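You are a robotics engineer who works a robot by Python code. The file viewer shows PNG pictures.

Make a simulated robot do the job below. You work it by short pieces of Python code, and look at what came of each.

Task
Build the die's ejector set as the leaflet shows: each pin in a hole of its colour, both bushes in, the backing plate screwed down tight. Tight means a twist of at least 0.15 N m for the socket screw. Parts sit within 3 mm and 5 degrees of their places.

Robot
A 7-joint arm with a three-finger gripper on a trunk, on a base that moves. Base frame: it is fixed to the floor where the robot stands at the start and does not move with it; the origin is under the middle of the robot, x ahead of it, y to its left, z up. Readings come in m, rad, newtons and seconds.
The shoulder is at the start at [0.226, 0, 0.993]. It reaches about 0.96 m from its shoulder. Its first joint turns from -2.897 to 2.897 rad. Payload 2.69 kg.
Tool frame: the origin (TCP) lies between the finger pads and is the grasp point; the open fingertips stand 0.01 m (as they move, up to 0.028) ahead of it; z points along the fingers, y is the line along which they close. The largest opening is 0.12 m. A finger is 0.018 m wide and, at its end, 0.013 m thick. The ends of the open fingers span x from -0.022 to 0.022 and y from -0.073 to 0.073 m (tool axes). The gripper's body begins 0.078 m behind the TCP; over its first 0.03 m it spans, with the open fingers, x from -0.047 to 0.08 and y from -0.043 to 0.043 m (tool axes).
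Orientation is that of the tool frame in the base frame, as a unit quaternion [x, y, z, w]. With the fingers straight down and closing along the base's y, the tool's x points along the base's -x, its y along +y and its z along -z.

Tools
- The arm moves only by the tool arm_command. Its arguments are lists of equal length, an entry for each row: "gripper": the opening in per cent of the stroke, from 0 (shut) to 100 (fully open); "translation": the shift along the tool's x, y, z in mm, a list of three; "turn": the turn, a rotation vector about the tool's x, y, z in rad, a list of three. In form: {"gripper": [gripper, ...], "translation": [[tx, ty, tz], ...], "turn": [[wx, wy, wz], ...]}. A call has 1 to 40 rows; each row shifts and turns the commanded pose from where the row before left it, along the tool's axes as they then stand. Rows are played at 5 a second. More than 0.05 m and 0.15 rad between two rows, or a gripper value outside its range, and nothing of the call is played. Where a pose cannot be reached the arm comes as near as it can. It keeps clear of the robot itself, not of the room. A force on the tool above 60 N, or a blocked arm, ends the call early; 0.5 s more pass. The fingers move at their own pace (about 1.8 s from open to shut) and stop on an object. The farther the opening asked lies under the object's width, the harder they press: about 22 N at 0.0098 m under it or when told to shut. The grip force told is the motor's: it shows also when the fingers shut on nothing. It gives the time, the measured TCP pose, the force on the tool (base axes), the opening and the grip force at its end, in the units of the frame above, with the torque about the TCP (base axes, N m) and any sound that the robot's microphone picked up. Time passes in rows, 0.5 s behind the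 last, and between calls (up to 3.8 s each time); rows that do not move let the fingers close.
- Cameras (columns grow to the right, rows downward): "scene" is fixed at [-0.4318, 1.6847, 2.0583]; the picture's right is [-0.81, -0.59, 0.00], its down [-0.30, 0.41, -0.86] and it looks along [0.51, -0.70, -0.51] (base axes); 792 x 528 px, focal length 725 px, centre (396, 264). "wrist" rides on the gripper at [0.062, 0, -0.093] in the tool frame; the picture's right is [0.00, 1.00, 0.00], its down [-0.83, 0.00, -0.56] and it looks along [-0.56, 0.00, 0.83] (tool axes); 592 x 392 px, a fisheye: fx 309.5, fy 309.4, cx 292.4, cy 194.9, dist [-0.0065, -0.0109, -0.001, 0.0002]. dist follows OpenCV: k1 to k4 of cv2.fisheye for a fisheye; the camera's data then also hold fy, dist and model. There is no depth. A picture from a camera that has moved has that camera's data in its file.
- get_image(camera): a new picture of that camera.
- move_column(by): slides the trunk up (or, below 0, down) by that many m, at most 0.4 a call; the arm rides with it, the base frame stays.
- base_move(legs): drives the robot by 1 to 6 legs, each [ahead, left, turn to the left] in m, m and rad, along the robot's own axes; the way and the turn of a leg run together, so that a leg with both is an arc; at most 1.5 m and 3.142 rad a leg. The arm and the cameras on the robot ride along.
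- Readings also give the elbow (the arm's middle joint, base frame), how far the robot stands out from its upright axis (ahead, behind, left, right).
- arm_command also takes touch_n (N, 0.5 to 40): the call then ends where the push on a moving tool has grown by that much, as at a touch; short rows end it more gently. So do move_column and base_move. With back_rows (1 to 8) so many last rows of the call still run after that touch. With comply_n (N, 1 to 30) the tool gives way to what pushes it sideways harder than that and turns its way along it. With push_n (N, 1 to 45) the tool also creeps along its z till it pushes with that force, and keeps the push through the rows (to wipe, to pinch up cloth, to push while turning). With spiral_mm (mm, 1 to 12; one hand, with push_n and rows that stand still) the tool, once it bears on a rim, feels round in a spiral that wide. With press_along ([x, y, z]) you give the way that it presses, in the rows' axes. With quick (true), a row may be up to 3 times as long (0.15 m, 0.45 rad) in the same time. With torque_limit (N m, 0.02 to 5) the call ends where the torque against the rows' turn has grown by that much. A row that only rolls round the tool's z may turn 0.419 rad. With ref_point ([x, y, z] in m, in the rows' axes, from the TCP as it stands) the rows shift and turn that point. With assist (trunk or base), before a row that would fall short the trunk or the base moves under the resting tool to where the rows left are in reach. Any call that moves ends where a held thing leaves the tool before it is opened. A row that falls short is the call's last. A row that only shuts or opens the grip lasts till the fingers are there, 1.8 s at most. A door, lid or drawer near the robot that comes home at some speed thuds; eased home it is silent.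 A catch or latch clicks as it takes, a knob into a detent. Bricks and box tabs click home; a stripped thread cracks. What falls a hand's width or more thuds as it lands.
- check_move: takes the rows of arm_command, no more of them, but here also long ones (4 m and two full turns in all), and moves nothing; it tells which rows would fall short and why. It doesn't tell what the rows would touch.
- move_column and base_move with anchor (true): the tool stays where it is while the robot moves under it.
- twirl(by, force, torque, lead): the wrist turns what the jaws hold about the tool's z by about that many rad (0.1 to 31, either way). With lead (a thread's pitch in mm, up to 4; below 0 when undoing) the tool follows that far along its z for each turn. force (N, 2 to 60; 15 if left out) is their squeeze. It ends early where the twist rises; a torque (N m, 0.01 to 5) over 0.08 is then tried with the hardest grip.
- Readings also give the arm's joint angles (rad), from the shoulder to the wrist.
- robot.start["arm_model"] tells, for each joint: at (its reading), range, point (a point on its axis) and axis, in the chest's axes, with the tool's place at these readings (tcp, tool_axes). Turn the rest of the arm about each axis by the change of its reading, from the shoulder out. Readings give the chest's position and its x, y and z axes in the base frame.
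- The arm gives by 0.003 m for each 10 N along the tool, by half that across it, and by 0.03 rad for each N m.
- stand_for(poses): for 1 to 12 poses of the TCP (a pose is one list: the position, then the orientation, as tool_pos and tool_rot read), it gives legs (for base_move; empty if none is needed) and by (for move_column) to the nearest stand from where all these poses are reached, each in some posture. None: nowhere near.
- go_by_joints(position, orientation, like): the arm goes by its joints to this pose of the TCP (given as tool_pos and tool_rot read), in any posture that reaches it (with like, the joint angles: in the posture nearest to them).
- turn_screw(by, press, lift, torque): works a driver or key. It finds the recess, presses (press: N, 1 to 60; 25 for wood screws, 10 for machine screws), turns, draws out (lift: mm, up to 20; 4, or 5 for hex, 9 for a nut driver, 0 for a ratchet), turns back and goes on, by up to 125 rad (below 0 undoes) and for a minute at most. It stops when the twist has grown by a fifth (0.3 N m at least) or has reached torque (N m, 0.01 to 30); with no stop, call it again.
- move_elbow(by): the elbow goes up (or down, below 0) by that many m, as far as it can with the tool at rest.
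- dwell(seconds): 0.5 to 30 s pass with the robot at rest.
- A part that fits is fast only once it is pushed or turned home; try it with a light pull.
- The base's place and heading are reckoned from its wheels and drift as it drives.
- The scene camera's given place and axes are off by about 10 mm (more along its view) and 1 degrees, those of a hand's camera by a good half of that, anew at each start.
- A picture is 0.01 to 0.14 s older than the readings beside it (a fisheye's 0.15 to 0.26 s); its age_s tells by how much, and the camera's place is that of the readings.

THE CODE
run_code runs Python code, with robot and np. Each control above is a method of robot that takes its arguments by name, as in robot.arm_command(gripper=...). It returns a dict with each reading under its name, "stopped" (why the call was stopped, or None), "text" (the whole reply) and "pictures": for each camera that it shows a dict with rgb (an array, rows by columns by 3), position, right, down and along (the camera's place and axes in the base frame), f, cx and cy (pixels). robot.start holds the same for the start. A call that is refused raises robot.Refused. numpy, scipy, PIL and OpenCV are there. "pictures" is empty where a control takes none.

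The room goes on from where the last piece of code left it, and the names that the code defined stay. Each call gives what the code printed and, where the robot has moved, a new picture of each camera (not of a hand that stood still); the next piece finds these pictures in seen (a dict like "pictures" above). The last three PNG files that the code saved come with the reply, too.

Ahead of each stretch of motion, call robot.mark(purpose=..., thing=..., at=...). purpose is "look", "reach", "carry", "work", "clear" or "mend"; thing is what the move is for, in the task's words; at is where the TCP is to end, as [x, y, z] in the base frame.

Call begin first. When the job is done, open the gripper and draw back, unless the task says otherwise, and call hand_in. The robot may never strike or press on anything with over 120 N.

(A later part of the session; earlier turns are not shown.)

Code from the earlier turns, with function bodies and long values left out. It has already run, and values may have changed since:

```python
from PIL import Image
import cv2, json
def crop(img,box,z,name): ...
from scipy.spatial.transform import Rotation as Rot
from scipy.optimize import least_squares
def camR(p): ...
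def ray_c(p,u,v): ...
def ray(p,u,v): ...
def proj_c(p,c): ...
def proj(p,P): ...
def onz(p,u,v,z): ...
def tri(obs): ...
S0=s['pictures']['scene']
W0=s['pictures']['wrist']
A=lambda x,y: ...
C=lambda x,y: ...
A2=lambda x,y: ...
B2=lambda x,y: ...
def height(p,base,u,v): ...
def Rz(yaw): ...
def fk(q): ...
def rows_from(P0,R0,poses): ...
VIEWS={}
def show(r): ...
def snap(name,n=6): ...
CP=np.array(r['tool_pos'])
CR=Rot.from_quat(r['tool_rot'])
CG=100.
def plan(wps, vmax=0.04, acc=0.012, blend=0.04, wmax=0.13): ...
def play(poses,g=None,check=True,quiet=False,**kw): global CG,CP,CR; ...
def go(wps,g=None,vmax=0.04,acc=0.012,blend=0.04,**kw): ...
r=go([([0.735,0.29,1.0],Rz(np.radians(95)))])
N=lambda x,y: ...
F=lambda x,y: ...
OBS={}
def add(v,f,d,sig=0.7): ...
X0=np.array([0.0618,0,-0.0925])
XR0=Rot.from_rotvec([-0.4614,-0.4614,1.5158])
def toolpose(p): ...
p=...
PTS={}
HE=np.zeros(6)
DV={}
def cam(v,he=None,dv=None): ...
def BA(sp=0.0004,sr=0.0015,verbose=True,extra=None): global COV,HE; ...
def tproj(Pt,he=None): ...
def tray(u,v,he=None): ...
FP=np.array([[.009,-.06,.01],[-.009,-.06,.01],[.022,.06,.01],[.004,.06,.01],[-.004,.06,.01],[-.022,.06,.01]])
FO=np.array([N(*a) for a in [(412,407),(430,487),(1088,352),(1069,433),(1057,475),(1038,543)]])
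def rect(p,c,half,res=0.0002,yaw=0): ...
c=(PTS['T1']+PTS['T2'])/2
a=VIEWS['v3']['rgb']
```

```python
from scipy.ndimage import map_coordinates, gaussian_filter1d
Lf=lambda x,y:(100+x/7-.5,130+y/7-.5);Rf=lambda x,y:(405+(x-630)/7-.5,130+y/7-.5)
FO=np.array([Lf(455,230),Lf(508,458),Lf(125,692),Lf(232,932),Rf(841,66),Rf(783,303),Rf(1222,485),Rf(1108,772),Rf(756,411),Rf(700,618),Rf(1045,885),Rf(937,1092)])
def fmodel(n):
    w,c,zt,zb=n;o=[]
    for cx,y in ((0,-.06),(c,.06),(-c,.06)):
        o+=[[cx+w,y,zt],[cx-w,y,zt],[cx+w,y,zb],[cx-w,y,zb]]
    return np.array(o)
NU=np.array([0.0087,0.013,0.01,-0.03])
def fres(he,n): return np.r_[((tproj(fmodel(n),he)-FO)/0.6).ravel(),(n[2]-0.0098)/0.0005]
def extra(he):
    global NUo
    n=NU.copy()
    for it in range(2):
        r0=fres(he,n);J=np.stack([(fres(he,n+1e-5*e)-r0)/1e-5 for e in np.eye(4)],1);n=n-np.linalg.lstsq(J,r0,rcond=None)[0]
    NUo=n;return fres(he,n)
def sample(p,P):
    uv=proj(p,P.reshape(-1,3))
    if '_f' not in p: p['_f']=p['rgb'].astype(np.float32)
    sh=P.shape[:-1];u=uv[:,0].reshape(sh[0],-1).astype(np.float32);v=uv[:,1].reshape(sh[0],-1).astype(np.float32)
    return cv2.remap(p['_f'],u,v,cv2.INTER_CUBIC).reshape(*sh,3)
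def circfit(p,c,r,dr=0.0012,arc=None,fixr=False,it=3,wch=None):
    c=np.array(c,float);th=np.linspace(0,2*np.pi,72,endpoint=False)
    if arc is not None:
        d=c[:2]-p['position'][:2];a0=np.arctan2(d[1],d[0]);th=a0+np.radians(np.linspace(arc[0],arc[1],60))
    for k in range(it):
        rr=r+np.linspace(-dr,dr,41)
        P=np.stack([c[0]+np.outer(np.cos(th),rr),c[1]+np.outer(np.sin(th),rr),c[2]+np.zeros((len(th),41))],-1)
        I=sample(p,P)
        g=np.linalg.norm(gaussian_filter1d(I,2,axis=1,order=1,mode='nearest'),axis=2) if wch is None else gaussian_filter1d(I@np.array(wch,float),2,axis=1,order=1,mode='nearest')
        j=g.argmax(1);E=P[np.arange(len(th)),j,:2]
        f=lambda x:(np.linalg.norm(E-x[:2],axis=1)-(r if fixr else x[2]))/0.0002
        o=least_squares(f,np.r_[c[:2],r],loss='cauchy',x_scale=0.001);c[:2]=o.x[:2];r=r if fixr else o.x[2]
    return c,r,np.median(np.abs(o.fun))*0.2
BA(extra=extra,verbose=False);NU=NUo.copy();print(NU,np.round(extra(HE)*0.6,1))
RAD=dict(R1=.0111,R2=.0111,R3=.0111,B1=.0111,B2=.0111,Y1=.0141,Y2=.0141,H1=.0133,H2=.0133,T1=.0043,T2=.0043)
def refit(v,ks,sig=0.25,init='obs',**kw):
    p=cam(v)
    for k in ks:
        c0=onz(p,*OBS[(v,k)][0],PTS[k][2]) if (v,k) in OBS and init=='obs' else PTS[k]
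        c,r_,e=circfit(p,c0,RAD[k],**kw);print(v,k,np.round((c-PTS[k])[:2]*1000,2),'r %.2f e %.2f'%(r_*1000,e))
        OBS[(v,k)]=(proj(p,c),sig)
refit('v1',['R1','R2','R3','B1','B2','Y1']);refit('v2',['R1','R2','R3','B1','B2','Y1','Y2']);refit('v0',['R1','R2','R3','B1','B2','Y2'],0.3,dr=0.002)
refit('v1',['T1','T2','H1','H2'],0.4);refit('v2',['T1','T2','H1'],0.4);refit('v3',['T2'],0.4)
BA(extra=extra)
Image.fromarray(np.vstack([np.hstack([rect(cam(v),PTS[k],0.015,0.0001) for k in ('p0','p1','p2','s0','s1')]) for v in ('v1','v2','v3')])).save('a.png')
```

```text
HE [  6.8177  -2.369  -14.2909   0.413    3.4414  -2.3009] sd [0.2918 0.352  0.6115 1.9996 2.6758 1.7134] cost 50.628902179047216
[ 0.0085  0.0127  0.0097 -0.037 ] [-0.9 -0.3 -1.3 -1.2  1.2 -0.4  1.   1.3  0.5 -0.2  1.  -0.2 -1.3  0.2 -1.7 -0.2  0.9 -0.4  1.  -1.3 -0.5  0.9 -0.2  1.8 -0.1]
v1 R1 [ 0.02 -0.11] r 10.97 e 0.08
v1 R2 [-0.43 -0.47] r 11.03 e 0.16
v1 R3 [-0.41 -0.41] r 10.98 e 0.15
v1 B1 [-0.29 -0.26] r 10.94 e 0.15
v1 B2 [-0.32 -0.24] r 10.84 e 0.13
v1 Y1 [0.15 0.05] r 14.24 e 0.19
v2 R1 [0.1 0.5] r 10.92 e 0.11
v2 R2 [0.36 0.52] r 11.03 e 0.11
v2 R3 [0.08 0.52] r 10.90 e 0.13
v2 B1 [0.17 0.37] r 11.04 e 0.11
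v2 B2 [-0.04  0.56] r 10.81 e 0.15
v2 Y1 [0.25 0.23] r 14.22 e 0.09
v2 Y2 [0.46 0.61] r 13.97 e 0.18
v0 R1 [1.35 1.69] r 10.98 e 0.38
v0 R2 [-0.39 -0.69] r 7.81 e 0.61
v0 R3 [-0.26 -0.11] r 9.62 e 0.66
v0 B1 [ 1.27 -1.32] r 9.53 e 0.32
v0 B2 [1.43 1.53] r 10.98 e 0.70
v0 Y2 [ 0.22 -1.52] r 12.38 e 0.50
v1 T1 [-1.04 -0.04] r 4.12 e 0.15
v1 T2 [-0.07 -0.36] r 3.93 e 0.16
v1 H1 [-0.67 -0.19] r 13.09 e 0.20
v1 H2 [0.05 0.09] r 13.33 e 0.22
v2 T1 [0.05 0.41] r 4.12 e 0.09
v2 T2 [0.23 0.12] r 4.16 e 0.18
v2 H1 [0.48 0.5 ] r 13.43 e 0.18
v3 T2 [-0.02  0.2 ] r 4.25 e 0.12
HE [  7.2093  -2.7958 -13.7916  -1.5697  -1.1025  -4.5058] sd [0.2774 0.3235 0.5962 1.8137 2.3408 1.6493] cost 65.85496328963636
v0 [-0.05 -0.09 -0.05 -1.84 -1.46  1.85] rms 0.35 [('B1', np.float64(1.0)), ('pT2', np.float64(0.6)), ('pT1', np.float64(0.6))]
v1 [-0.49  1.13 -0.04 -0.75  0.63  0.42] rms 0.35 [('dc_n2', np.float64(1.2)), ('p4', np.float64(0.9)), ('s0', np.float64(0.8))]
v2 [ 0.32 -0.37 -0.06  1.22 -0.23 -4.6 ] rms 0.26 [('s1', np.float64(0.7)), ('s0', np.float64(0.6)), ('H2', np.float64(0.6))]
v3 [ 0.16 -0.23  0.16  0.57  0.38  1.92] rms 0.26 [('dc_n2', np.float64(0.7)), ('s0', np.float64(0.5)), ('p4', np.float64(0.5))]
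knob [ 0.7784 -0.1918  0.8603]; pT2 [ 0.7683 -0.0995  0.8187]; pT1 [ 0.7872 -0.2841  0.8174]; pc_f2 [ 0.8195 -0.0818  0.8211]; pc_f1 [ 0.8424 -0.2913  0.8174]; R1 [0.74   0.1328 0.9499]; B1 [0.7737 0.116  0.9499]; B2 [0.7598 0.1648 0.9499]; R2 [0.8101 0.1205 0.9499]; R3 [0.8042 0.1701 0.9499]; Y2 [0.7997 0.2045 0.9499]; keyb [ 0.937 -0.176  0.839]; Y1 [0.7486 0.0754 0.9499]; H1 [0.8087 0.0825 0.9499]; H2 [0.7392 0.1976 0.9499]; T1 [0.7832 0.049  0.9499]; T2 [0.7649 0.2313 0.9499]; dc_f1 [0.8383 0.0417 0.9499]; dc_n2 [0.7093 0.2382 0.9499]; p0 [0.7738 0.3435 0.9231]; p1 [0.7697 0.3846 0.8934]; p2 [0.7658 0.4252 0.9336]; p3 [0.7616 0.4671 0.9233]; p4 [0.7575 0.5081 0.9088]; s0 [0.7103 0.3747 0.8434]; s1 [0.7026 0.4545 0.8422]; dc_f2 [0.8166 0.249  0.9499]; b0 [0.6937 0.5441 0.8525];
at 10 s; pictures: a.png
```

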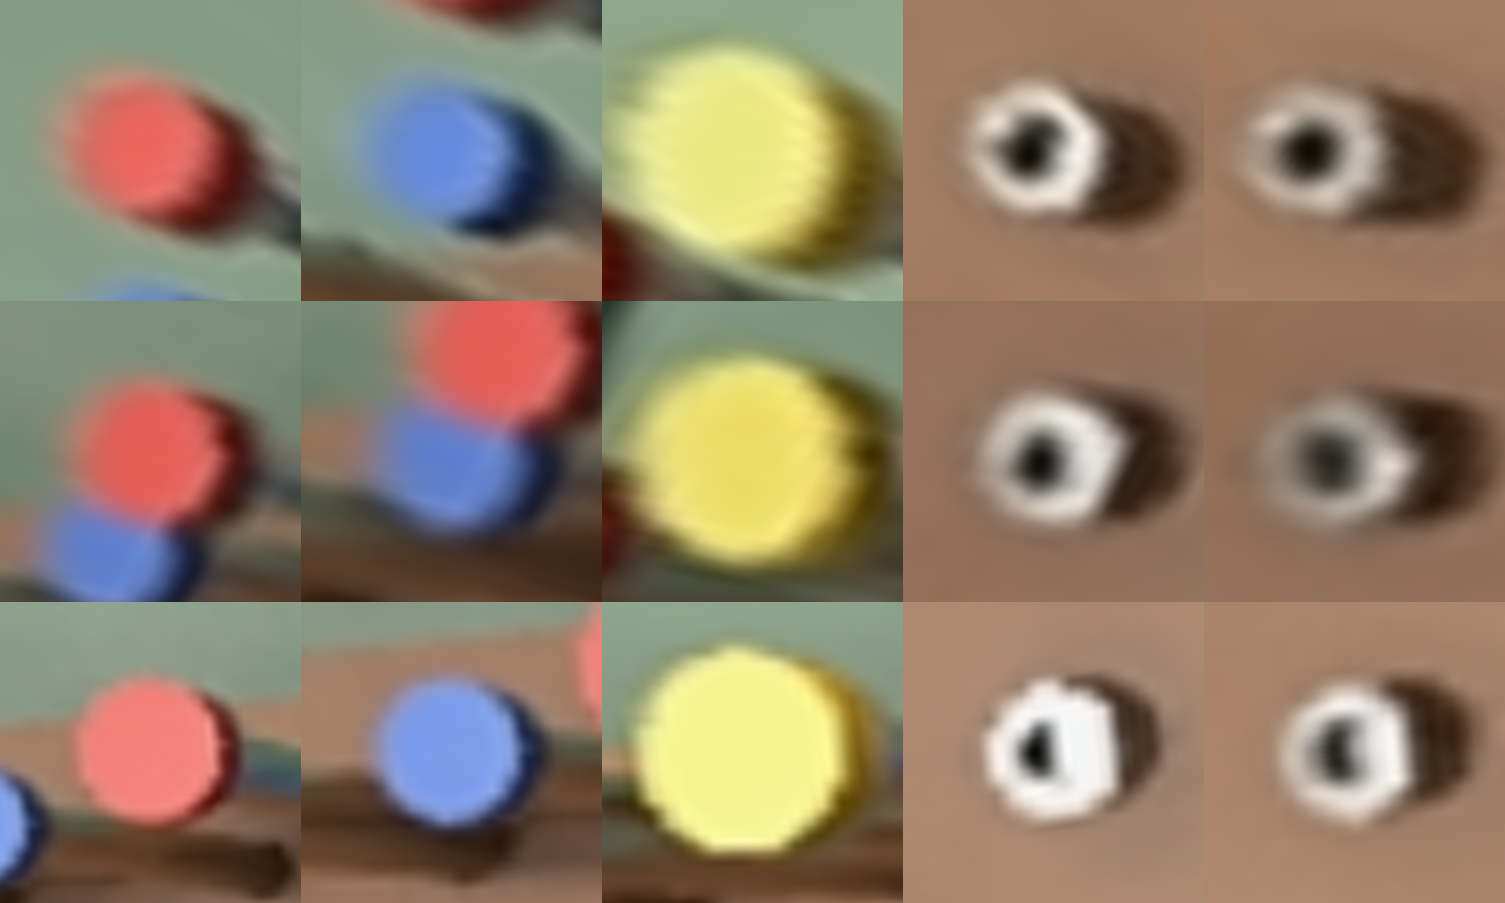

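```python
add('v0',N,dict(R1=(1423,531),B1=(1374,590),B2=(1440,564),R2=(1346,646),R3=(1408,629),Y2=(1443,617)),0.5)
RAD.update(p0=.0072,p1=.0072,p3=.0072,p4=.0072,p5=.0072,p7=.0072,p2=.0103,p6=.0103,s0=.0067,s1=.0067)
refit('v3',['p0','p1','p2'],0.3)
for k in [('v1','dc_n2'),('v1','dc_f1'),('v1','p4')]: OBS[k]=(OBS[k][0],1.2)
# let the pads lean a little
def fmodel(n):
    w,c,zt,zb,yb=n;o=[]
    for cx,sg in ((0,-1),(c,1),(-c,1)):
        o+=[[cx+w,sg*.06,zt],[cx-w,sg*.06,zt],[cx+w,sg*yb,zb],[cx-w,sg*yb,zb]]
    return np.array(o)
NU=np.r_[NU[:4],0.06]
def fres(he,n): return np.r_[((tproj(fmodel(n),he)-FO)/0.6).ravel(),(n[2]-0.0098)/0.0005,(n[4]-.06)/0.001]
def extra(he):
    global NUo
    n=NU.copy()
    for it in range(2):
        r0=fres(he,n);J=np.stack([(fres(he,n+1e-5*e)-r0)/1e-5 for e in np.eye(len(n))],1);n=n-np.linalg.lstsq(J,r0,rcond=None)[0]
    NUo=n;return fres(he,n)
BA(extra=extra,verbose=False);print(NUo,np.round(extra(HE)*0.6,1))
o=least_squares(lambda he:np.r_[extra(he),he[3:]/0.02],HE,x_scale=0.001);print('fingers only',o.x*1000,NUo,np.round(o.fun*.6,1))
for sc_ in (0.98,0.99,1.01,1.0):
    for p in list(VIEWS.values())+[W0]: p['f']=309.5*sc_;p['fy']=309.4*sc_
    print(sc_);BA(extra=extra,verbose=(sc_==1.0))
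```

```text
v3 p0 [0.19 0.2 ] r 7.20 e 0.12
v3 p1 [0.12 0.25] r 7.09 e 0.14
v3 p2 [0.02 1.19] r 10.15 e 0.23
HE [  9.1778  -2.3508 -14.2615   0.8975  -8.6307  -2.0994] sd [0.3659 0.3079 0.5681 1.7322 2.5505 1.5333] cost 25.865269867459503
[ 0.0087  0.013   0.0098 -0.036   0.0619] [ 0.2  0.3 -0.1 -0.4  0.1 -0.8  0.1  0.5 -0.2  0.2  0.   0.5 -0.1  0.2 -0.7 -0.6 -0.1  0.4 -0.2 -0.4  0.3  0.3  0.5  0.8  0.   1.1]
fingers only [  9.7092  -2.209  -13.7331   1.1265 -14.1703  -0.9017] [ 0.0088  0.013   0.0098 -0.0357  0.062 ] [-0.1  0.3 -0.2 -0.3  0.  -0.6  0.2  0.5  0.1 -0.1  0.2  0.3  0.   0.2 -0.7 -0.6  0.   0.2 -0.1 -0.6  0.3  0.1  0.4  0.5 -0.   1.2  0.  -0.4 -0. ]
0.98
HE [  7.7194  -0.3694 -11.5765  11.9454 -10.2788   5.9095] sd [0.3743 0.3253 0.5731 1.8698 2.6577 1.6105] cost 42.13964849380265
0.99
HE [  8.4559  -1.3458 -12.9242   6.4963  -9.4838   1.8905] sd [0.3657 0.3113 0.5675 1.7691 2.574  1.5425] cost 28.817515401720634
1.01
HE [  9.8873  -3.3608 -15.5689  -4.7283  -7.7927  -5.9479] sd [0.3755 0.3153 0.5753 1.7509 2.5855 1.5844] cost 32.91785014276972
1.0
HE [  9.1778  -2.3508 -14.2615   0.8975  -8.6307  -2.0994] sd [0.3659 0.3079 0.5681 1.7322 2.5505 1.5333] cost 25.86526986745173
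v0 [-0.04 -0.03 -0.11 -1.2  -0.11  1.09] rms 0.22 [('B2', np.float64(0.6)), ('pT2', np.float64(0.5)), ('pT1', np.float64(0.4))]
v1 [-0.32  0.68  0.09  0.24  0.67  1.43] rms 0.27 [('dc_n2', np.float64(1.2)), ('p4', np.float64(0.7)), ('p2', np.float64(0.5))]
v2 [ 0.14 -0.45 -0.08  0.1  -0.42 -4.09] rms 0.23 [('dc_f2', np.float64(0.7)), ('p2', np.float64(0.6)), ('s1', np.float64(0.5))]
v3 [ 0.2  -0.1   0.1   0.04  0.15  1.26] rms 0.15 [('dc_f2', np.float64(0.4)), ('s0', np.float64(0.3)), ('s1', np.float64(0.3))]
knob [ 0.7784 -0.1924  0.8614]; pT2 [ 0.7688 -0.1     0.8197]; pT1 [ 0.7876 -0.2852  0.8179]; pc_f2 [ 0.82   -0.0825  0.8225]; pc_f1 [ 0.843  -0.2925  0.8183]; R1 [0.7396 0.1319 0.9512]; B1 [0.7733 0.1152 0.9512]; B2 [0.7595 0.164  0.9512]; R2 [0.8099 0.1197 0.9512]; R3 [0.8041 0.1694 0.9512]; Y2 [0.7997 0.2039 0.9512]; keyb [ 0.9375 -0.1772  0.8411]; Y1 [0.7482 0.0747 0.9512]; H1 [0.8083 0.0817 0.9512]; H2 [0.739  0.1967 0.9512]; T1 [0.7827 0.0482 0.9512]; T2 [0.7648 0.2305 0.9512]; dc_f1 [0.8379 0.0409 0.9512]; dc_n2 [0.7093 0.2376 0.9512]; p0 [0.7744 0.343  0.9246]; p1 [0.7706 0.3852 0.8942]; p2 [0.7667 0.4275 0.9341]; p3 [0.7627 0.4688 0.9238]; p4 [0.7588 0.5106 0.9089]; s0 [0.7111 0.3751 0.8442]; s1 [0.7035 0.4558 0.8427]; dc_f2 [0.8165 0.2481 0.9512]; b0 [0.6947 0.5461 0.8537];
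at 10 s; pictures: none, as the robot has not moved
```

```python
NU=NUo.copy()
RW=Rz(np.radians(95.5))
BIAS=np.array([0.0016,-0.0004,-0.0008])   # measured minus commanded
P=PTS['p0'];robot.mark(purpose='reach',thing='red pin',at=list(P+[0,0,0.02]))
ps=plan([(P+[0,-0.005,0.07]-BIAS,RW),(P+[0,0,0.042]-BIAS,RW)],vmax=0.016,acc=0.006)
r=play(ps,25)
p=snap('v4');crop(p['rgb'],(146,60,446,300),4.5,'a.png');print(len(ps),proj(cam('v4'),P))
```

```text
t 12.2 pos [0.7737, 0.3435, 0.9676] yaw 95.35 lean [0.0013 0.0015] F [-0.1, 0.2, -0.8] M [0.02, -0.04, 0.0] w 0.0298 gf 0.0 stop None
    ["joints allow a turn about the tool's z of: [3.316, -2.793]"]
    meas-cmd mm [0.92 0.09 0.25] mrad [ 1.5 -1.3 -2.6]
v4 cam in tool [ 0.063  -0.0002 -0.0926] [-0.4624 -0.46    1.5153] spread [0. 0. 0.]
8 [295.4228 146.7262]
at 12 s; pictures: scene, wrist, a.png
```

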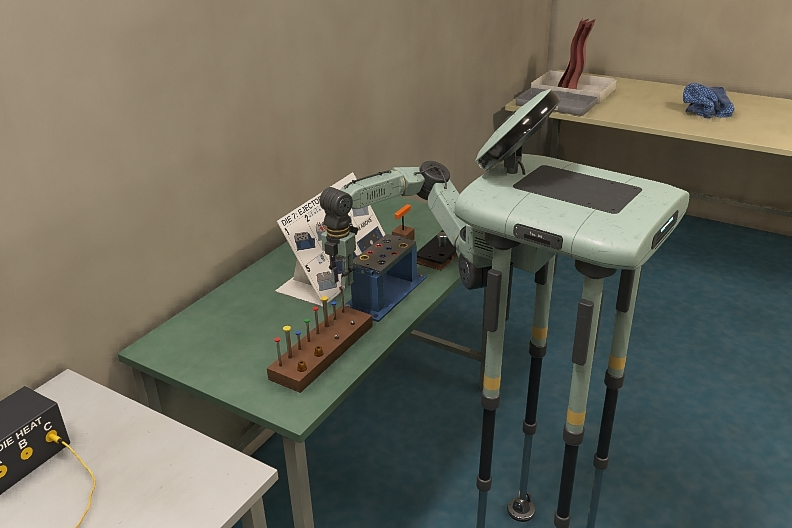

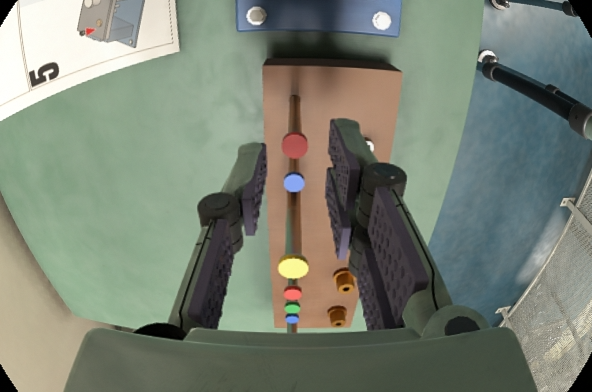

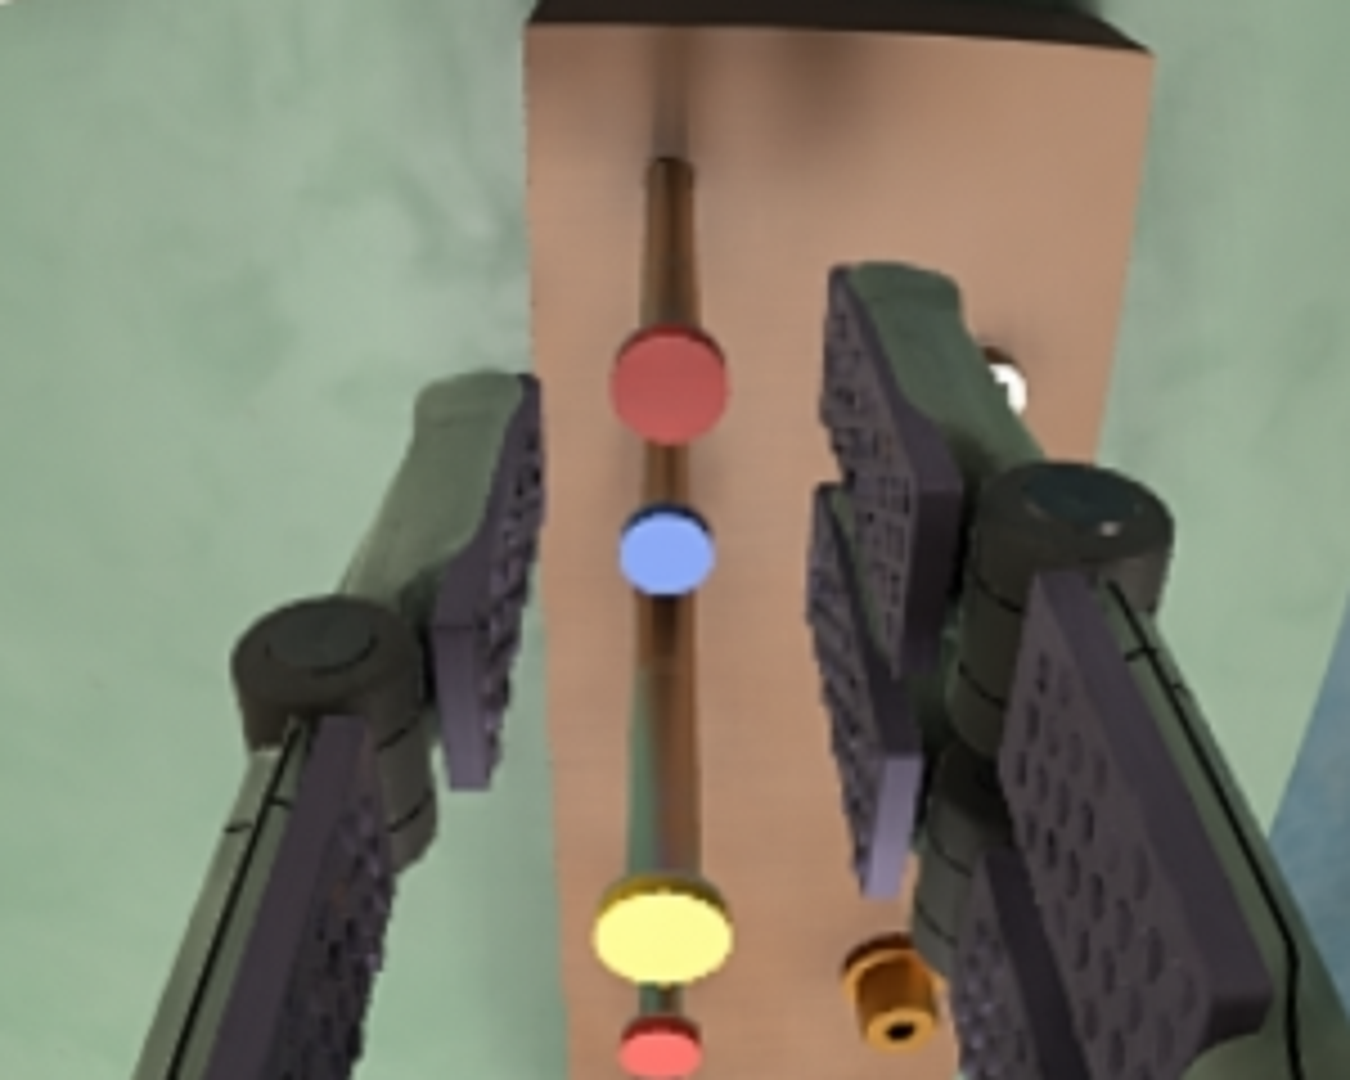

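```python
Z=lambda x,y:(146+x/4.5-.5,60+y/4.5-.5)
for (x,y),X in [((540,377),.0087),((831,268),.0217),((822,420),.0043),((815,485),-.0043),((474,627),.0087),((918,490),.0217),((886,755),-.0043)]:
    a,d=tray(*Z(x,y));print(a+d*(X-a[0])/d[0])
refit('v4',['p0','p1','p2'],0.3)
add('v4',Z,dict(p3=(661,1055),b0=(899,1029)),0.5)
add('v4',lambda x,y:(x,y),dict(p4=(292.3,310)),0.7)
add('v4',Z,dict(rc_f=(526,24),rc_n=(1154,52)),0.5);add('v3',N,dict(rc_f=(559,288),rc_n=(854,287)),0.6)
BA(extra=extra)
p=cam('v4');print('\n',p['R'].inv().apply(PTS['p0']-p['T']),p['T']-CP)
print('base',onz(p,*Z(670,177),PTS['rc_f'][2]))
```

```text
[ 0.0087 -0.0152  0.0285]
[0.0217 0.0151 0.0279]
[0.0043 0.0152 0.0276]
[-0.0043  0.015   0.0286]
[ 0.0087 -0.0168 -0.018 ]
[ 0.0217  0.0166 -0.0187]
[-0.0043  0.0169 -0.0178]
v4 p0 [ 0.66 -0.21] r 7.12 e 0.17
v4 p1 [ 0.47 -0.32] r 7.14 e 0.15
v4 p2 [ 0.49 -0.45] r 10.21 e 0.14
HE [  9.1568  -2.2391 -14.2572   1.3375  -8.4444  -1.4324] sd [0.3561 0.2658 0.5639 1.4984 2.4556 1.3759] cost 28.53015021547951
v0 [-0.06  0.   -0.09 -0.94 -0.1   1.18] rms 0.22 [('B2', np.float64(0.5)), ('pT2', np.float64(0.4)), ('pT1', np.float64(0.4))]
v1 [-0.29  0.63  0.1   0.31  0.55  1.36] rms 0.25 [('dc_n2', np.float64(1.2)), ('p2', np.float64(0.5)), ('dc_f1', np.float64(0.4))]
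v2 [ 0.22 -0.5  -0.09  0.08 -0.5  -4.37] rms 0.23 [('dc_f2', np.float64(0.7)), ('p2', np.float64(0.6)), ('s1', np.float64(0.5))]
v3 [ 0.4  -0.23  0.11 -0.08 -0.28  1.28] rms 0.27 [('p4', np.float64(1.0)), ('rc_f', np.float64(0.4)), ('dc_f2', np.float64(0.4))]
v4 [-0.24  0.15 -0.04 -0.02  0.4  -0.26] rms 0.21 [('p4', np.float64(0.8)), ('rc_f', np.float64(0.2)), ('rc_n', np.float64(0.1))]
knob [ 0.7782 -0.1924  0.8615]; pT2 [ 0.7687 -0.1001  0.8198]; pT1 [ 0.7874 -0.2852  0.8181]; pc_f2 [ 0.8199 -0.0826  0.8226]; pc_f1 [ 0.8426 -0.2925  0.8186]; R1 [0.7397 0.1319 0.9512]; B1 [0.7733 0.1151 0.9512]; B2 [0.7596 0.1639 0.9512]; R2 [0.81   0.1195 0.9512]; R3 [0.8042 0.1692 0.9512]; Y2 [0.7998 0.2037 0.9512]; keyb [ 0.9372 -0.1773  0.8412]; Y1 [0.7482 0.0746 0.9512]; H1 [0.8084 0.0816 0.9512]; H2 [0.7392 0.1966 0.9512]; T1 [0.7827 0.0481 0.9512]; T2 [0.765  0.2303 0.9512]; dc_f1 [0.8379 0.0407 0.9512]; dc_n2 [0.7095 0.2375 0.9512]; p0 [0.7747 0.3431 0.9242]; p1 [0.7709 0.3848 0.8944]; p2 [0.767  0.4271 0.9342]; p3 [0.7631 0.4692 0.9235]; p4 [0.7591 0.5117 0.9092]; s0 [0.7115 0.375  0.8442]; s1 [0.7039 0.4557 0.8426]; dc_f2 [0.8168 0.2479 0.9512]; b0 [0.6955 0.5432 0.8553]; rc_f [0.8013 0.3167 0.8392]; rc_n [0.6938 0.3066 0.8402]; 
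 [ 0.0001 -0.0012  0.0434] [ 0.0007 -0.0003  0.0002]
base [0.7746 0.3418 0.8392]
at 12 s; pictures: none, as the robot has not moved
```

```python
def hold(n): return [(CP.copy(),CR)]*n
def down_grip(target,g,vmax=0.012,acc=0.006,R=None):
    ps=plan([(target,CR if R is None else R)],vmax=vmax,acc=acc)
    return play(ps+[ps[-1]]*2,[CG]*(len(ps)+1)+[g])
BIAS=np.array([0.0008,-0.0003,0.0])
r=down_grip(PTS['p0']+[0.0006,0,0.019]-BIAS,5)
p=snap('g0');crop(p['rgb'],(196,60,396,240),6,'a.png')
```

```text
t 14.0 pos [0.7767, 0.3432, 0.9428] yaw 95.35 lean [0.0012 0.0043] F [0.7, 0.3, -0.3] M [-0.01, 0.0, -0.02] w 0.0124 gf 13.6 stop None
    ['mean force: [0.02, 0.07, -0.2]', "joints allow a turn about the tool's z of: [3.316, -2.793]"]
    meas-cmd mm [ 2.15 -0.19 -0.41] mrad [ 4.3 -1.2 -2.6]
g0 cam in tool [ 0.0624  0.0008 -0.0929] [-0.4601 -0.4575  1.516 ] spread [0. 0. 0.]
at 14 s; pictures: scene, wrist, a.png
```

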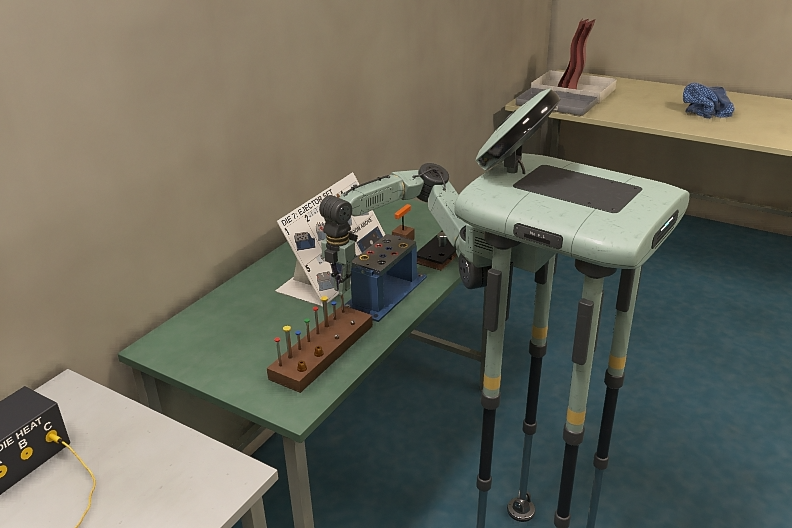

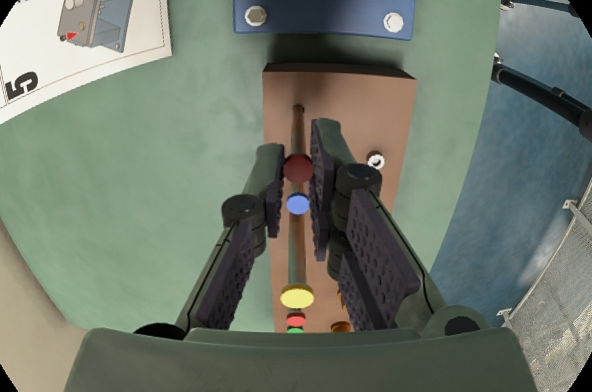

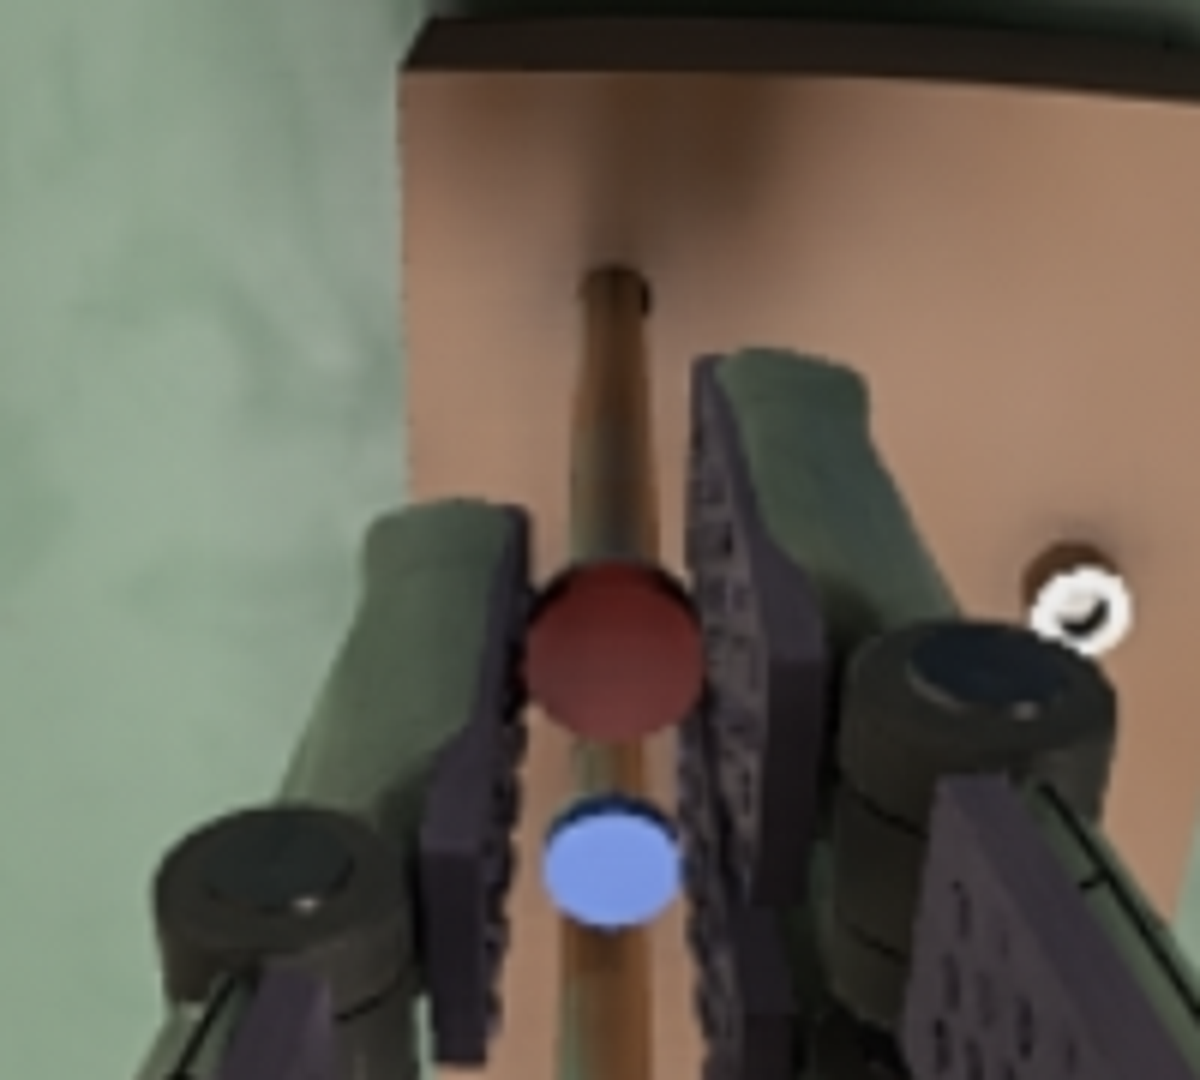

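```python
H=PTS['R3'];robot.mark(purpose='carry',thing='red pin',at=list(H+[0,0,0.031]))
r=go([([CP[0],CP[1],1.10],RW),(np.r_[H[:2],1.10]+[0.0006,0,0]-BIAS,RW)],blend=0.07,acc=0.009)
print(r['joint angles'],r['chest position'])
p=snap('h0');crop(p['rgb'],(196,30,396,210),6,'a.png')
def sc_avg(n=6): return np.mean([robot.get_image(camera='scene')['pictures']['scene']['rgb'].astype(float) for i in range(n)],0).astype(np.uint8)
crop(sc_avg(),(330,180,440,290),9,'b.png')
```

```text
t 16.7 pos [0.8052, 0.1694, 1.1006] yaw 95.35 lean [0.0012 0.0043] F [-0.5, -0.5, -0.7] M [-0.03, 0.02, -0.02] w 0.0124 gf 12.8 stop None
    ["joints allow a turn about the tool's z of: [3.665, -2.269]"]
    meas-cmd mm [ 1.15 -0.12  0.6 ] mrad [ 4.3 -1.2 -2.6]
[1.011, 1.957, -1.033, 1.808, 2.112, -1.95, -0.649] [0.3064, 0.1664, 1.0322]
h0 cam in tool [ 0.0614  0.0001 -0.0932] [-0.4611 -0.458   1.5145] spread [0. 0. 0.]
at 17 s; pictures: scene, wrist, a.png, b.png
```

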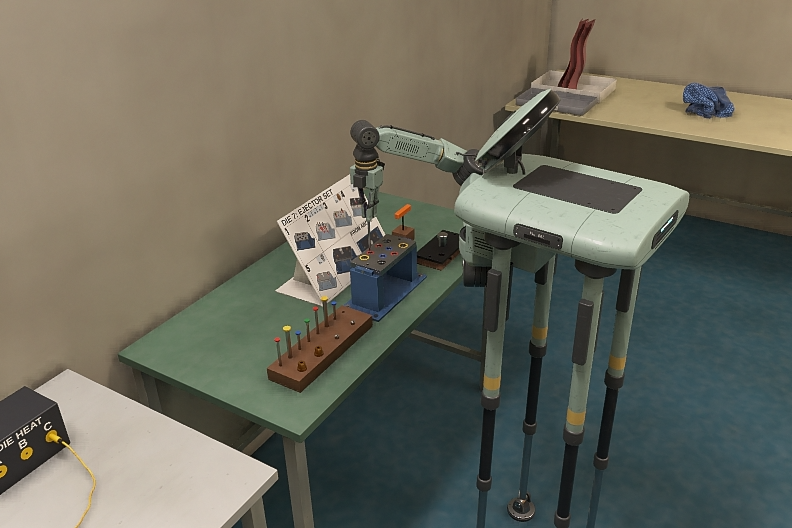

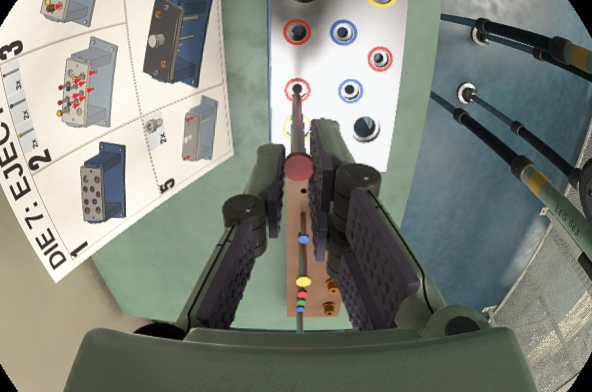

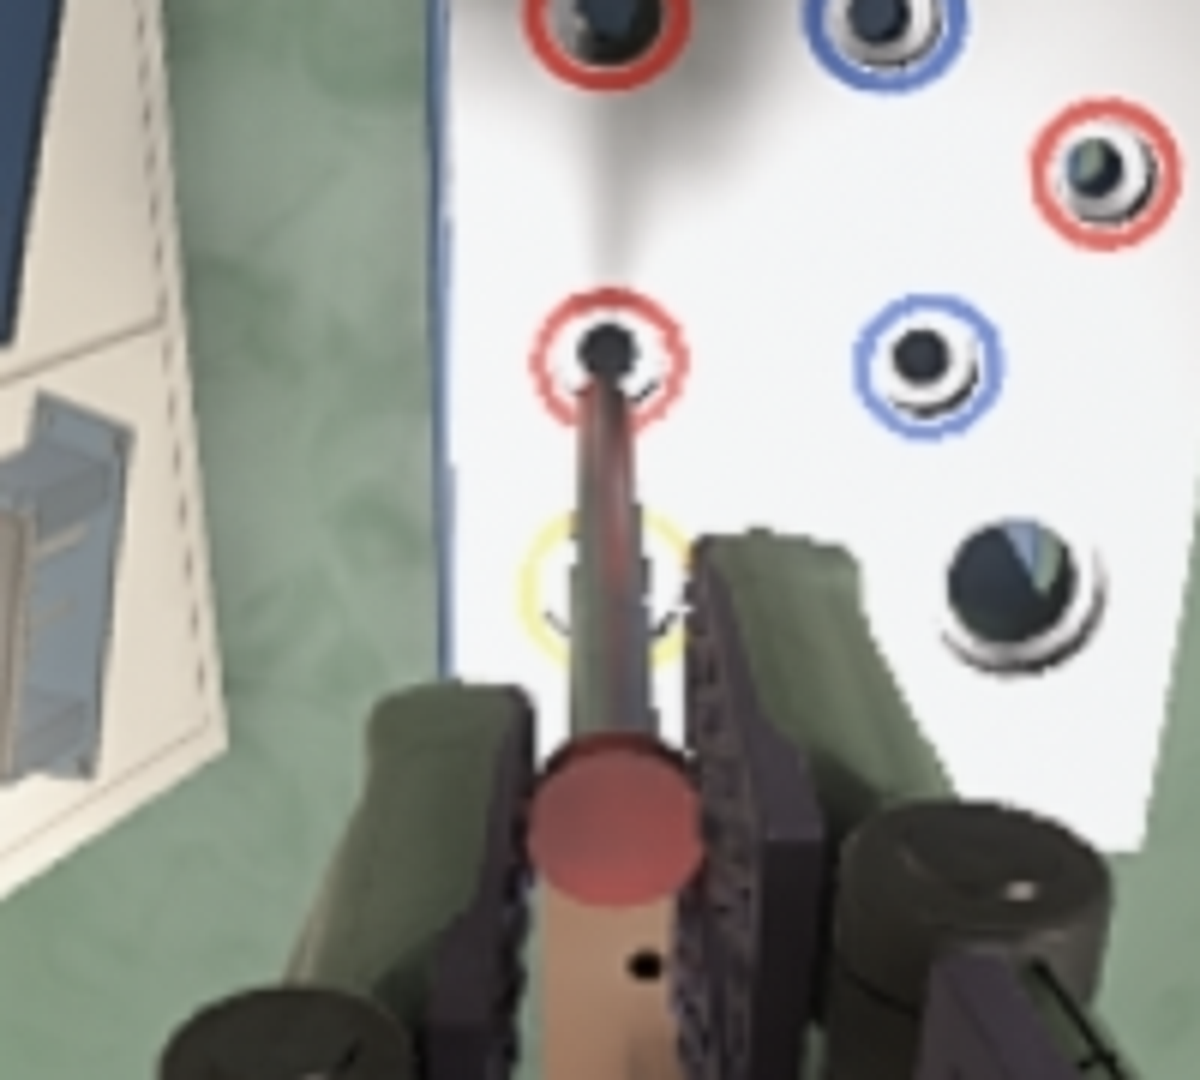

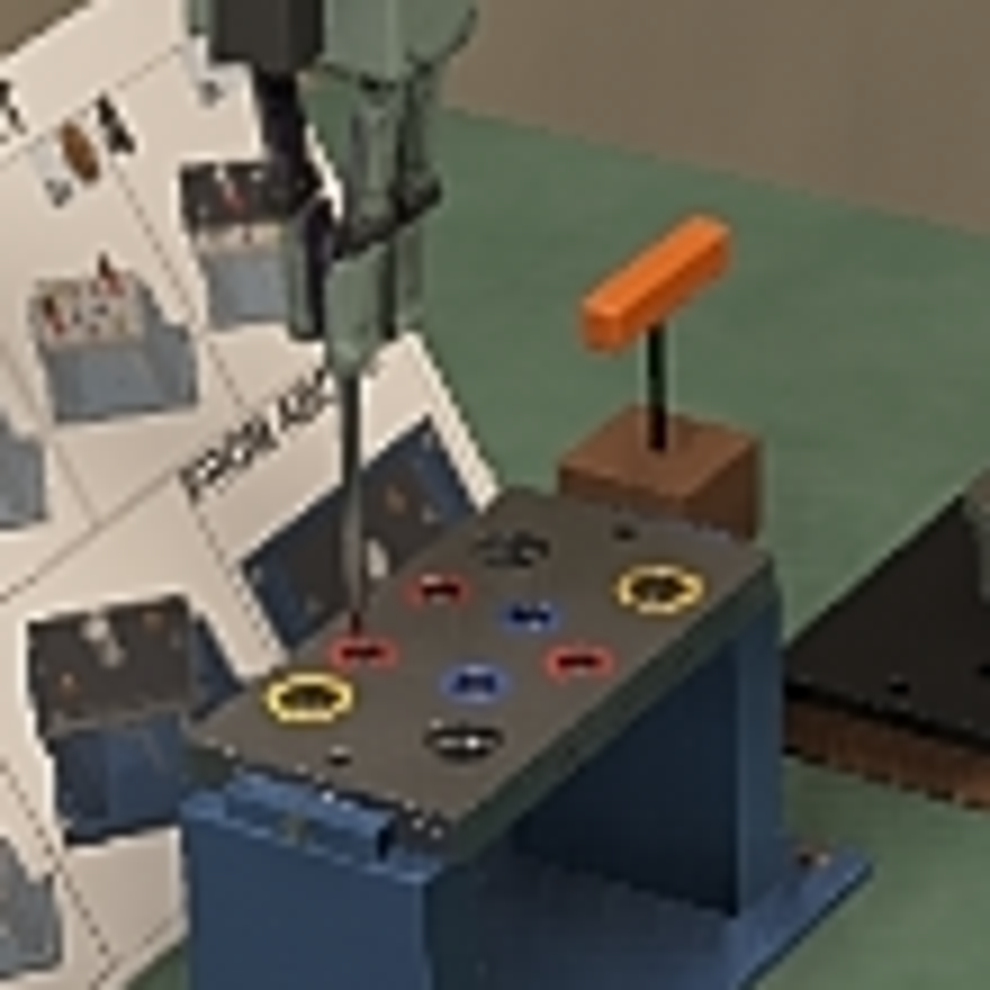

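```python
from PIL import ImageDraw
refit('h0',['R1','R2','B1','B2'],init='pts',dr=0.0015)
BA(extra=extra,verbose=False);print(DV['h0']*1000)
# scene camera into the same frame
Bs=lambda x,y:(330+x/9-.5,180+y/9-.5)
SO={'R3':B2(273,518),'R2':B2(347,454),'B1':B2(439,481),'B2':B2(384,548),'R1':B2(488,526),'Y1':B2(569,454),'Y2':B2(218,562),'H1':B2(420,414),'H2':B2(373,606),'T1':B2(535,399),'T2':B2(248,623),'p0':A2(734,113),'p1':A2(663,248),'p2':A2(579,206),'p3':A2(499,297),'p4':A2(422,408),'s0':A2(833,425),'s1':A2(690,550),'knob':B2(926,357),'rc_n':A2(1012,370),'keyb':B2(568,313)}
def scam(x):
    o=dict(S0);o['position']=S0['position']+x[:3];M=Rot.from_rotvec(x[3:6]).as_matrix()@camR(S0);o['right'],o['down'],o['along']=M.T;return o
o=least_squares(lambda x:np.r_[(proj(scam(x),np.array([PTS[k] for k in SO]))-np.array(list(SO.values()))).ravel()/0.3,x[:3]/0.02,x[3:]/0.02],np.zeros(6));SC=scam(o.x);print(o.x,np.round(o.fun*0.3,1))
def circle3(c,r,n=40,R=None):
    th=np.linspace(0,2*np.pi,n);d=np.stack([r*np.cos(th),r*np.sin(th),0*th],1)
    return np.array(c)+(d if R is None else R.apply(d))
def overlay(p,box,z,curves,name=None,rgb=None,gain=1):
    im=Image.fromarray(np.clip((p['rgb'] if rgb is None else rgb)*float(gain),0,255).astype(np.uint8)).crop(box);im=im.resize((im.width*z,im.height*z),Image.BICUBIC);d=ImageDraw.Draw(im)
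    for P,col in curves:
        uv=(proj(p,np.array(P))+.5-box[:2])*z;d.line([tuple(x) for x in uv],fill=col,width=1)
    if name: im.save(name)
    return im
def hcat(ims,name):
    W=sum(i.width for i in ims);Hh=max(i.height for i in ims);o=Image.new('RGB',(W,Hh));x=0
    for i in ims:o.paste(i,(x,0));x+=i.width
    o.save(name)
p=cam('h0');g=cam('g0');zt=g['T'][2]-PTS['p0'][2];print('zt',zt)
hc,rr,e=circfit(p,p['T']+p['R'].apply([0,0.0006,zt]),0.0071);print('head in tool',p['R'].inv().apply(hc-p['T']),rr,e,'head-hole',hc-PTS['R3'])
tip=hc+[0,0,-0.119]
cur=[(circle3(tip,.003),'cyan'),(circle3(PTS['R3'],.011),'lime'),([hc+[.003,0,0],tip+[.003,0,0]],'cyan'),([hc-[.003,0,0],tip-[.003,0,0]],'cyan')]
sa=sc_avg()
hcat([overlay(p,(280,72,316,132),14,[]),overlay(p,(280,72,316,132),14,cur),overlay(SC,(356,205,386,265),14,cur,rgb=sa,gain=1.6)],'a.png')
```

```text
h0 R1 [-1.12 -0.92] r 9.77 e 0.30
h0 R2 [ 0.56 -0.98] r 9.29 e 0.30
h0 B1 [-0.04 -1.46] r 9.76 e 0.38
h0 B2 [-0.93 -0.8 ] r 9.65 e 0.34
HE [  9.4542  -2.0598 -14.2108   2.6047 -10.6669  -0.8363] sd [0.3358 0.263  0.5631 1.469  2.2606 1.3703] cost 41.038705818055504
[ 0.1246  0.4115 -0.5463  0.8778 -0.7251 -0.6061]
[-0.0255 -0.0117 -0.0084  0.0101 -0.0219  0.0163] [ 0.1 -0.   0.3  0.2  0.2 -0.2  0.3 -0.   0.2  0.  -0.1 -0.1  0.3  0.1 -0.   0.1  0.2 -0.2 -0.1 -0.2  0.4  0.2  0.1 -0.2  0.2  0.2 -0.1  0.2 -0.
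  0.5 -0.4 -0.   0.  -0.1 -0.3  0.8 -0.7  0.4 -0.4 -1.7 -0.1  0.1 -0.4 -0.2 -0.1  0.2 -0.3  0.2]
zt 0.0183730820303446
head in tool [0.0007 0.0005 0.0184] 0.006978839857405308 0.12156103003485447 head-hole [0.0003 0.0002 0.1305]
at 17 s; pictures: a.png
```

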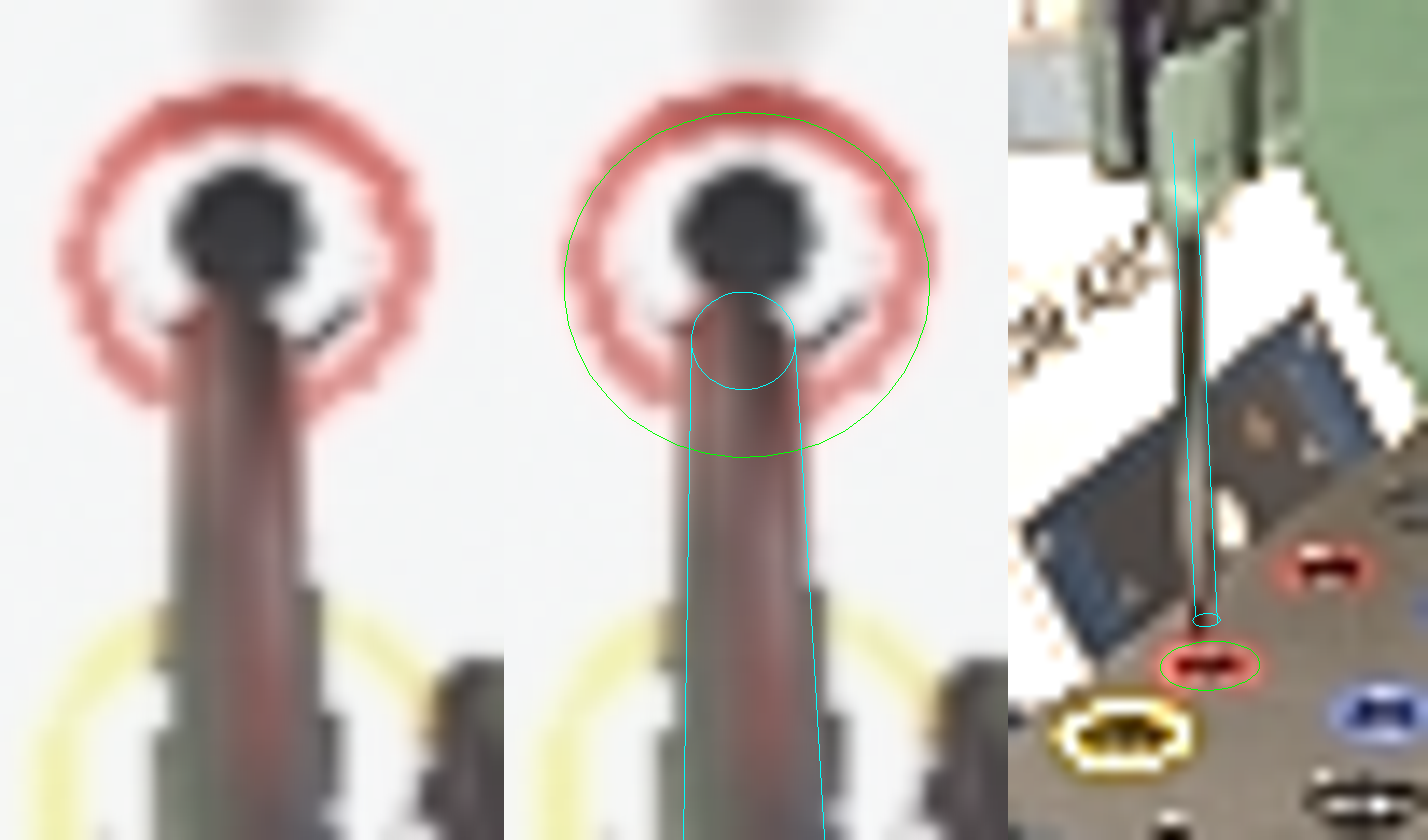

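```python
def ringfit(p,k,search=0.004,mask=None):
    c=PTS[k].copy();ro=RAD[k];w={'R':[1,-.5,-.5],'B':[-1,0,1],'Y':[.5,.5,-1]}[k[0]]
    res=0.0002;I=rect(p,c,ro+0.002+search,res).astype(np.float32)@np.array(w,np.float32)
    n=int(round((ro+0.002)/res));a=np.arange(-n,n+1)*res;rr=np.hypot(*np.meshgrid(a,a));Tm=((rr<ro)&(rr>ro-0.003)).astype(np.float32)
    m=cv2.matchTemplate(I,Tm,cv2.TM_CCOEFF_NORMED);i,j=np.unravel_index(m.argmax(),m.shape)
    c[0]-=(i-(m.shape[0]-1)/2)*res;c[1]-=(j-(m.shape[1]-1)/2)*res
    c2,r2,e=circfit(p,c,ro,dr=0.001)
    return c2,r2,e,m.max(),c
def rings(v,ks,sig=0.25):
    p=cam(v)
    for k in ks:
        c,r_,e,m,c0=ringfit(p,k);print(v,k,np.round((c-PTS[k])[:2]*1000,2),np.round((c0-PTS[k])[:2]*1000,2),'r %.2f e %.2f m %.2f'%(r_*1000,e,m))
        if m>0.5 and abs(r_-RAD[k])<0.0006: OBS[(v,k)]=(proj(p,c),sig)
DV['h0']=np.zeros(6)
rings('h0',['R1','R2','R3','B1','B2'])
BA(extra=extra)
```

```text
h0 R1 [-0.79 -1.89] [-0.7 -1.9] r 11.01 e 0.12 m 0.90
h0 R2 [-0.71 -2.31] [-0.7 -2.3] r 11.04 e 0.11 m 0.90
h0 R3 [-0.29 -2.1 ] [-0.3 -2.1] r 10.96 e 0.20 m 0.84
h0 B1 [-0.79 -2.17] [-0.7 -2.1] r 11.05 e 0.14 m 0.90
h0 B2 [-0.54 -1.8 ] [-0.5 -1.7] r 10.91 e 0.16 m 0.91
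HE [  9.5941  -2.1474 -14.1546   2.163  -11.7479  -1.1406] sd [0.3421 0.2598 0.5638 1.4528 2.3261 1.3568] cost 38.859008332025304
h0 [ 0.21  1.45 -0.25  1.82 -0.76  0.47] rms 0.15 [('R1', np.float64(0.3)), ('R2', np.float64(0.2)), ('B1', np.float64(0.2))]
v0 [-0.14  0.03 -0.1  -0.6   0.23  1.15] rms 0.21 [('B2', np.float64(0.5)), ('pc_f1', np.float64(0.4)), ('pT2', np.float64(0.4))]
v1 [-0.45  0.3   0.18  0.78  0.86  1.55] rms 0.25 [('dc_n2', np.float64(1.3)), ('p2', np.float64(0.5)), ('p1', np.float64(0.5))]
v2 [ 0.06 -1.    0.1  -0.43 -0.44 -4.69] rms 0.23 [('dc_f2', np.float64(0.8)), ('p2', np.float64(0.6)), ('s1', np.float64(0.4))]
v3 [ 0.48 -0.53  0.12 -0.36 -0.4   1.12] rms 0.25 [('p4', np.float64(1.0)), ('dc_f2', np.float64(0.5)), ('rc_f', np.float64(0.3))]
v4 [-0.15  0.06 -0.05 -0.07  0.29 -0.29] rms 0.21 [('p4', np.float64(0.8)), ('rc_f', np.float64(0.2)), ('b0', np.float64(0.1))]
knob [ 0.7784 -0.1925  0.862 ]; pT2 [ 0.769  -0.1003  0.8204]; pT1 [ 0.7878 -0.2853  0.8185]; pc_f2 [ 0.8202 -0.0828  0.8233]; pc_f1 [ 0.843  -0.2926  0.8192]; R1 [0.7396 0.1314 0.9518]; B1 [0.7732 0.1146 0.9518]; B2 [0.7596 0.1634 0.9518]; R2 [0.81   0.119  0.9518]; R3 [0.8043 0.1687 0.9518]; Y2 [0.7999 0.2033 0.9518]; keyb [ 0.9373 -0.1775  0.8423]; Y1 [0.7481 0.0742 0.9518]; H1 [0.8082 0.0812 0.9518]; H2 [0.7391 0.196  0.9518]; T1 [0.7825 0.0478 0.9518]; T2 [0.765  0.23   0.9518]; dc_f1 [0.8377 0.0403 0.9518]; dc_n2 [0.7097 0.2371 0.9518]; p0 [0.7749 0.3429 0.9247]; p1 [0.7711 0.3847 0.8949]; p2 [0.7672 0.4267 0.9349]; p3 [0.7633 0.4691 0.9241]; p4 [0.7593 0.5116 0.91  ]; s0 [0.7118 0.3751 0.8445]; s1 [0.7043 0.456  0.843 ]; dc_f2 [0.8167 0.2475 0.9518]; b0 [0.6959 0.5429 0.8565]; rc_f [0.8015 0.317  0.8392]; rc_n [0.6939 0.3069 0.84  ];
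at 17 s; pictures: none, as the robot has not moved
```

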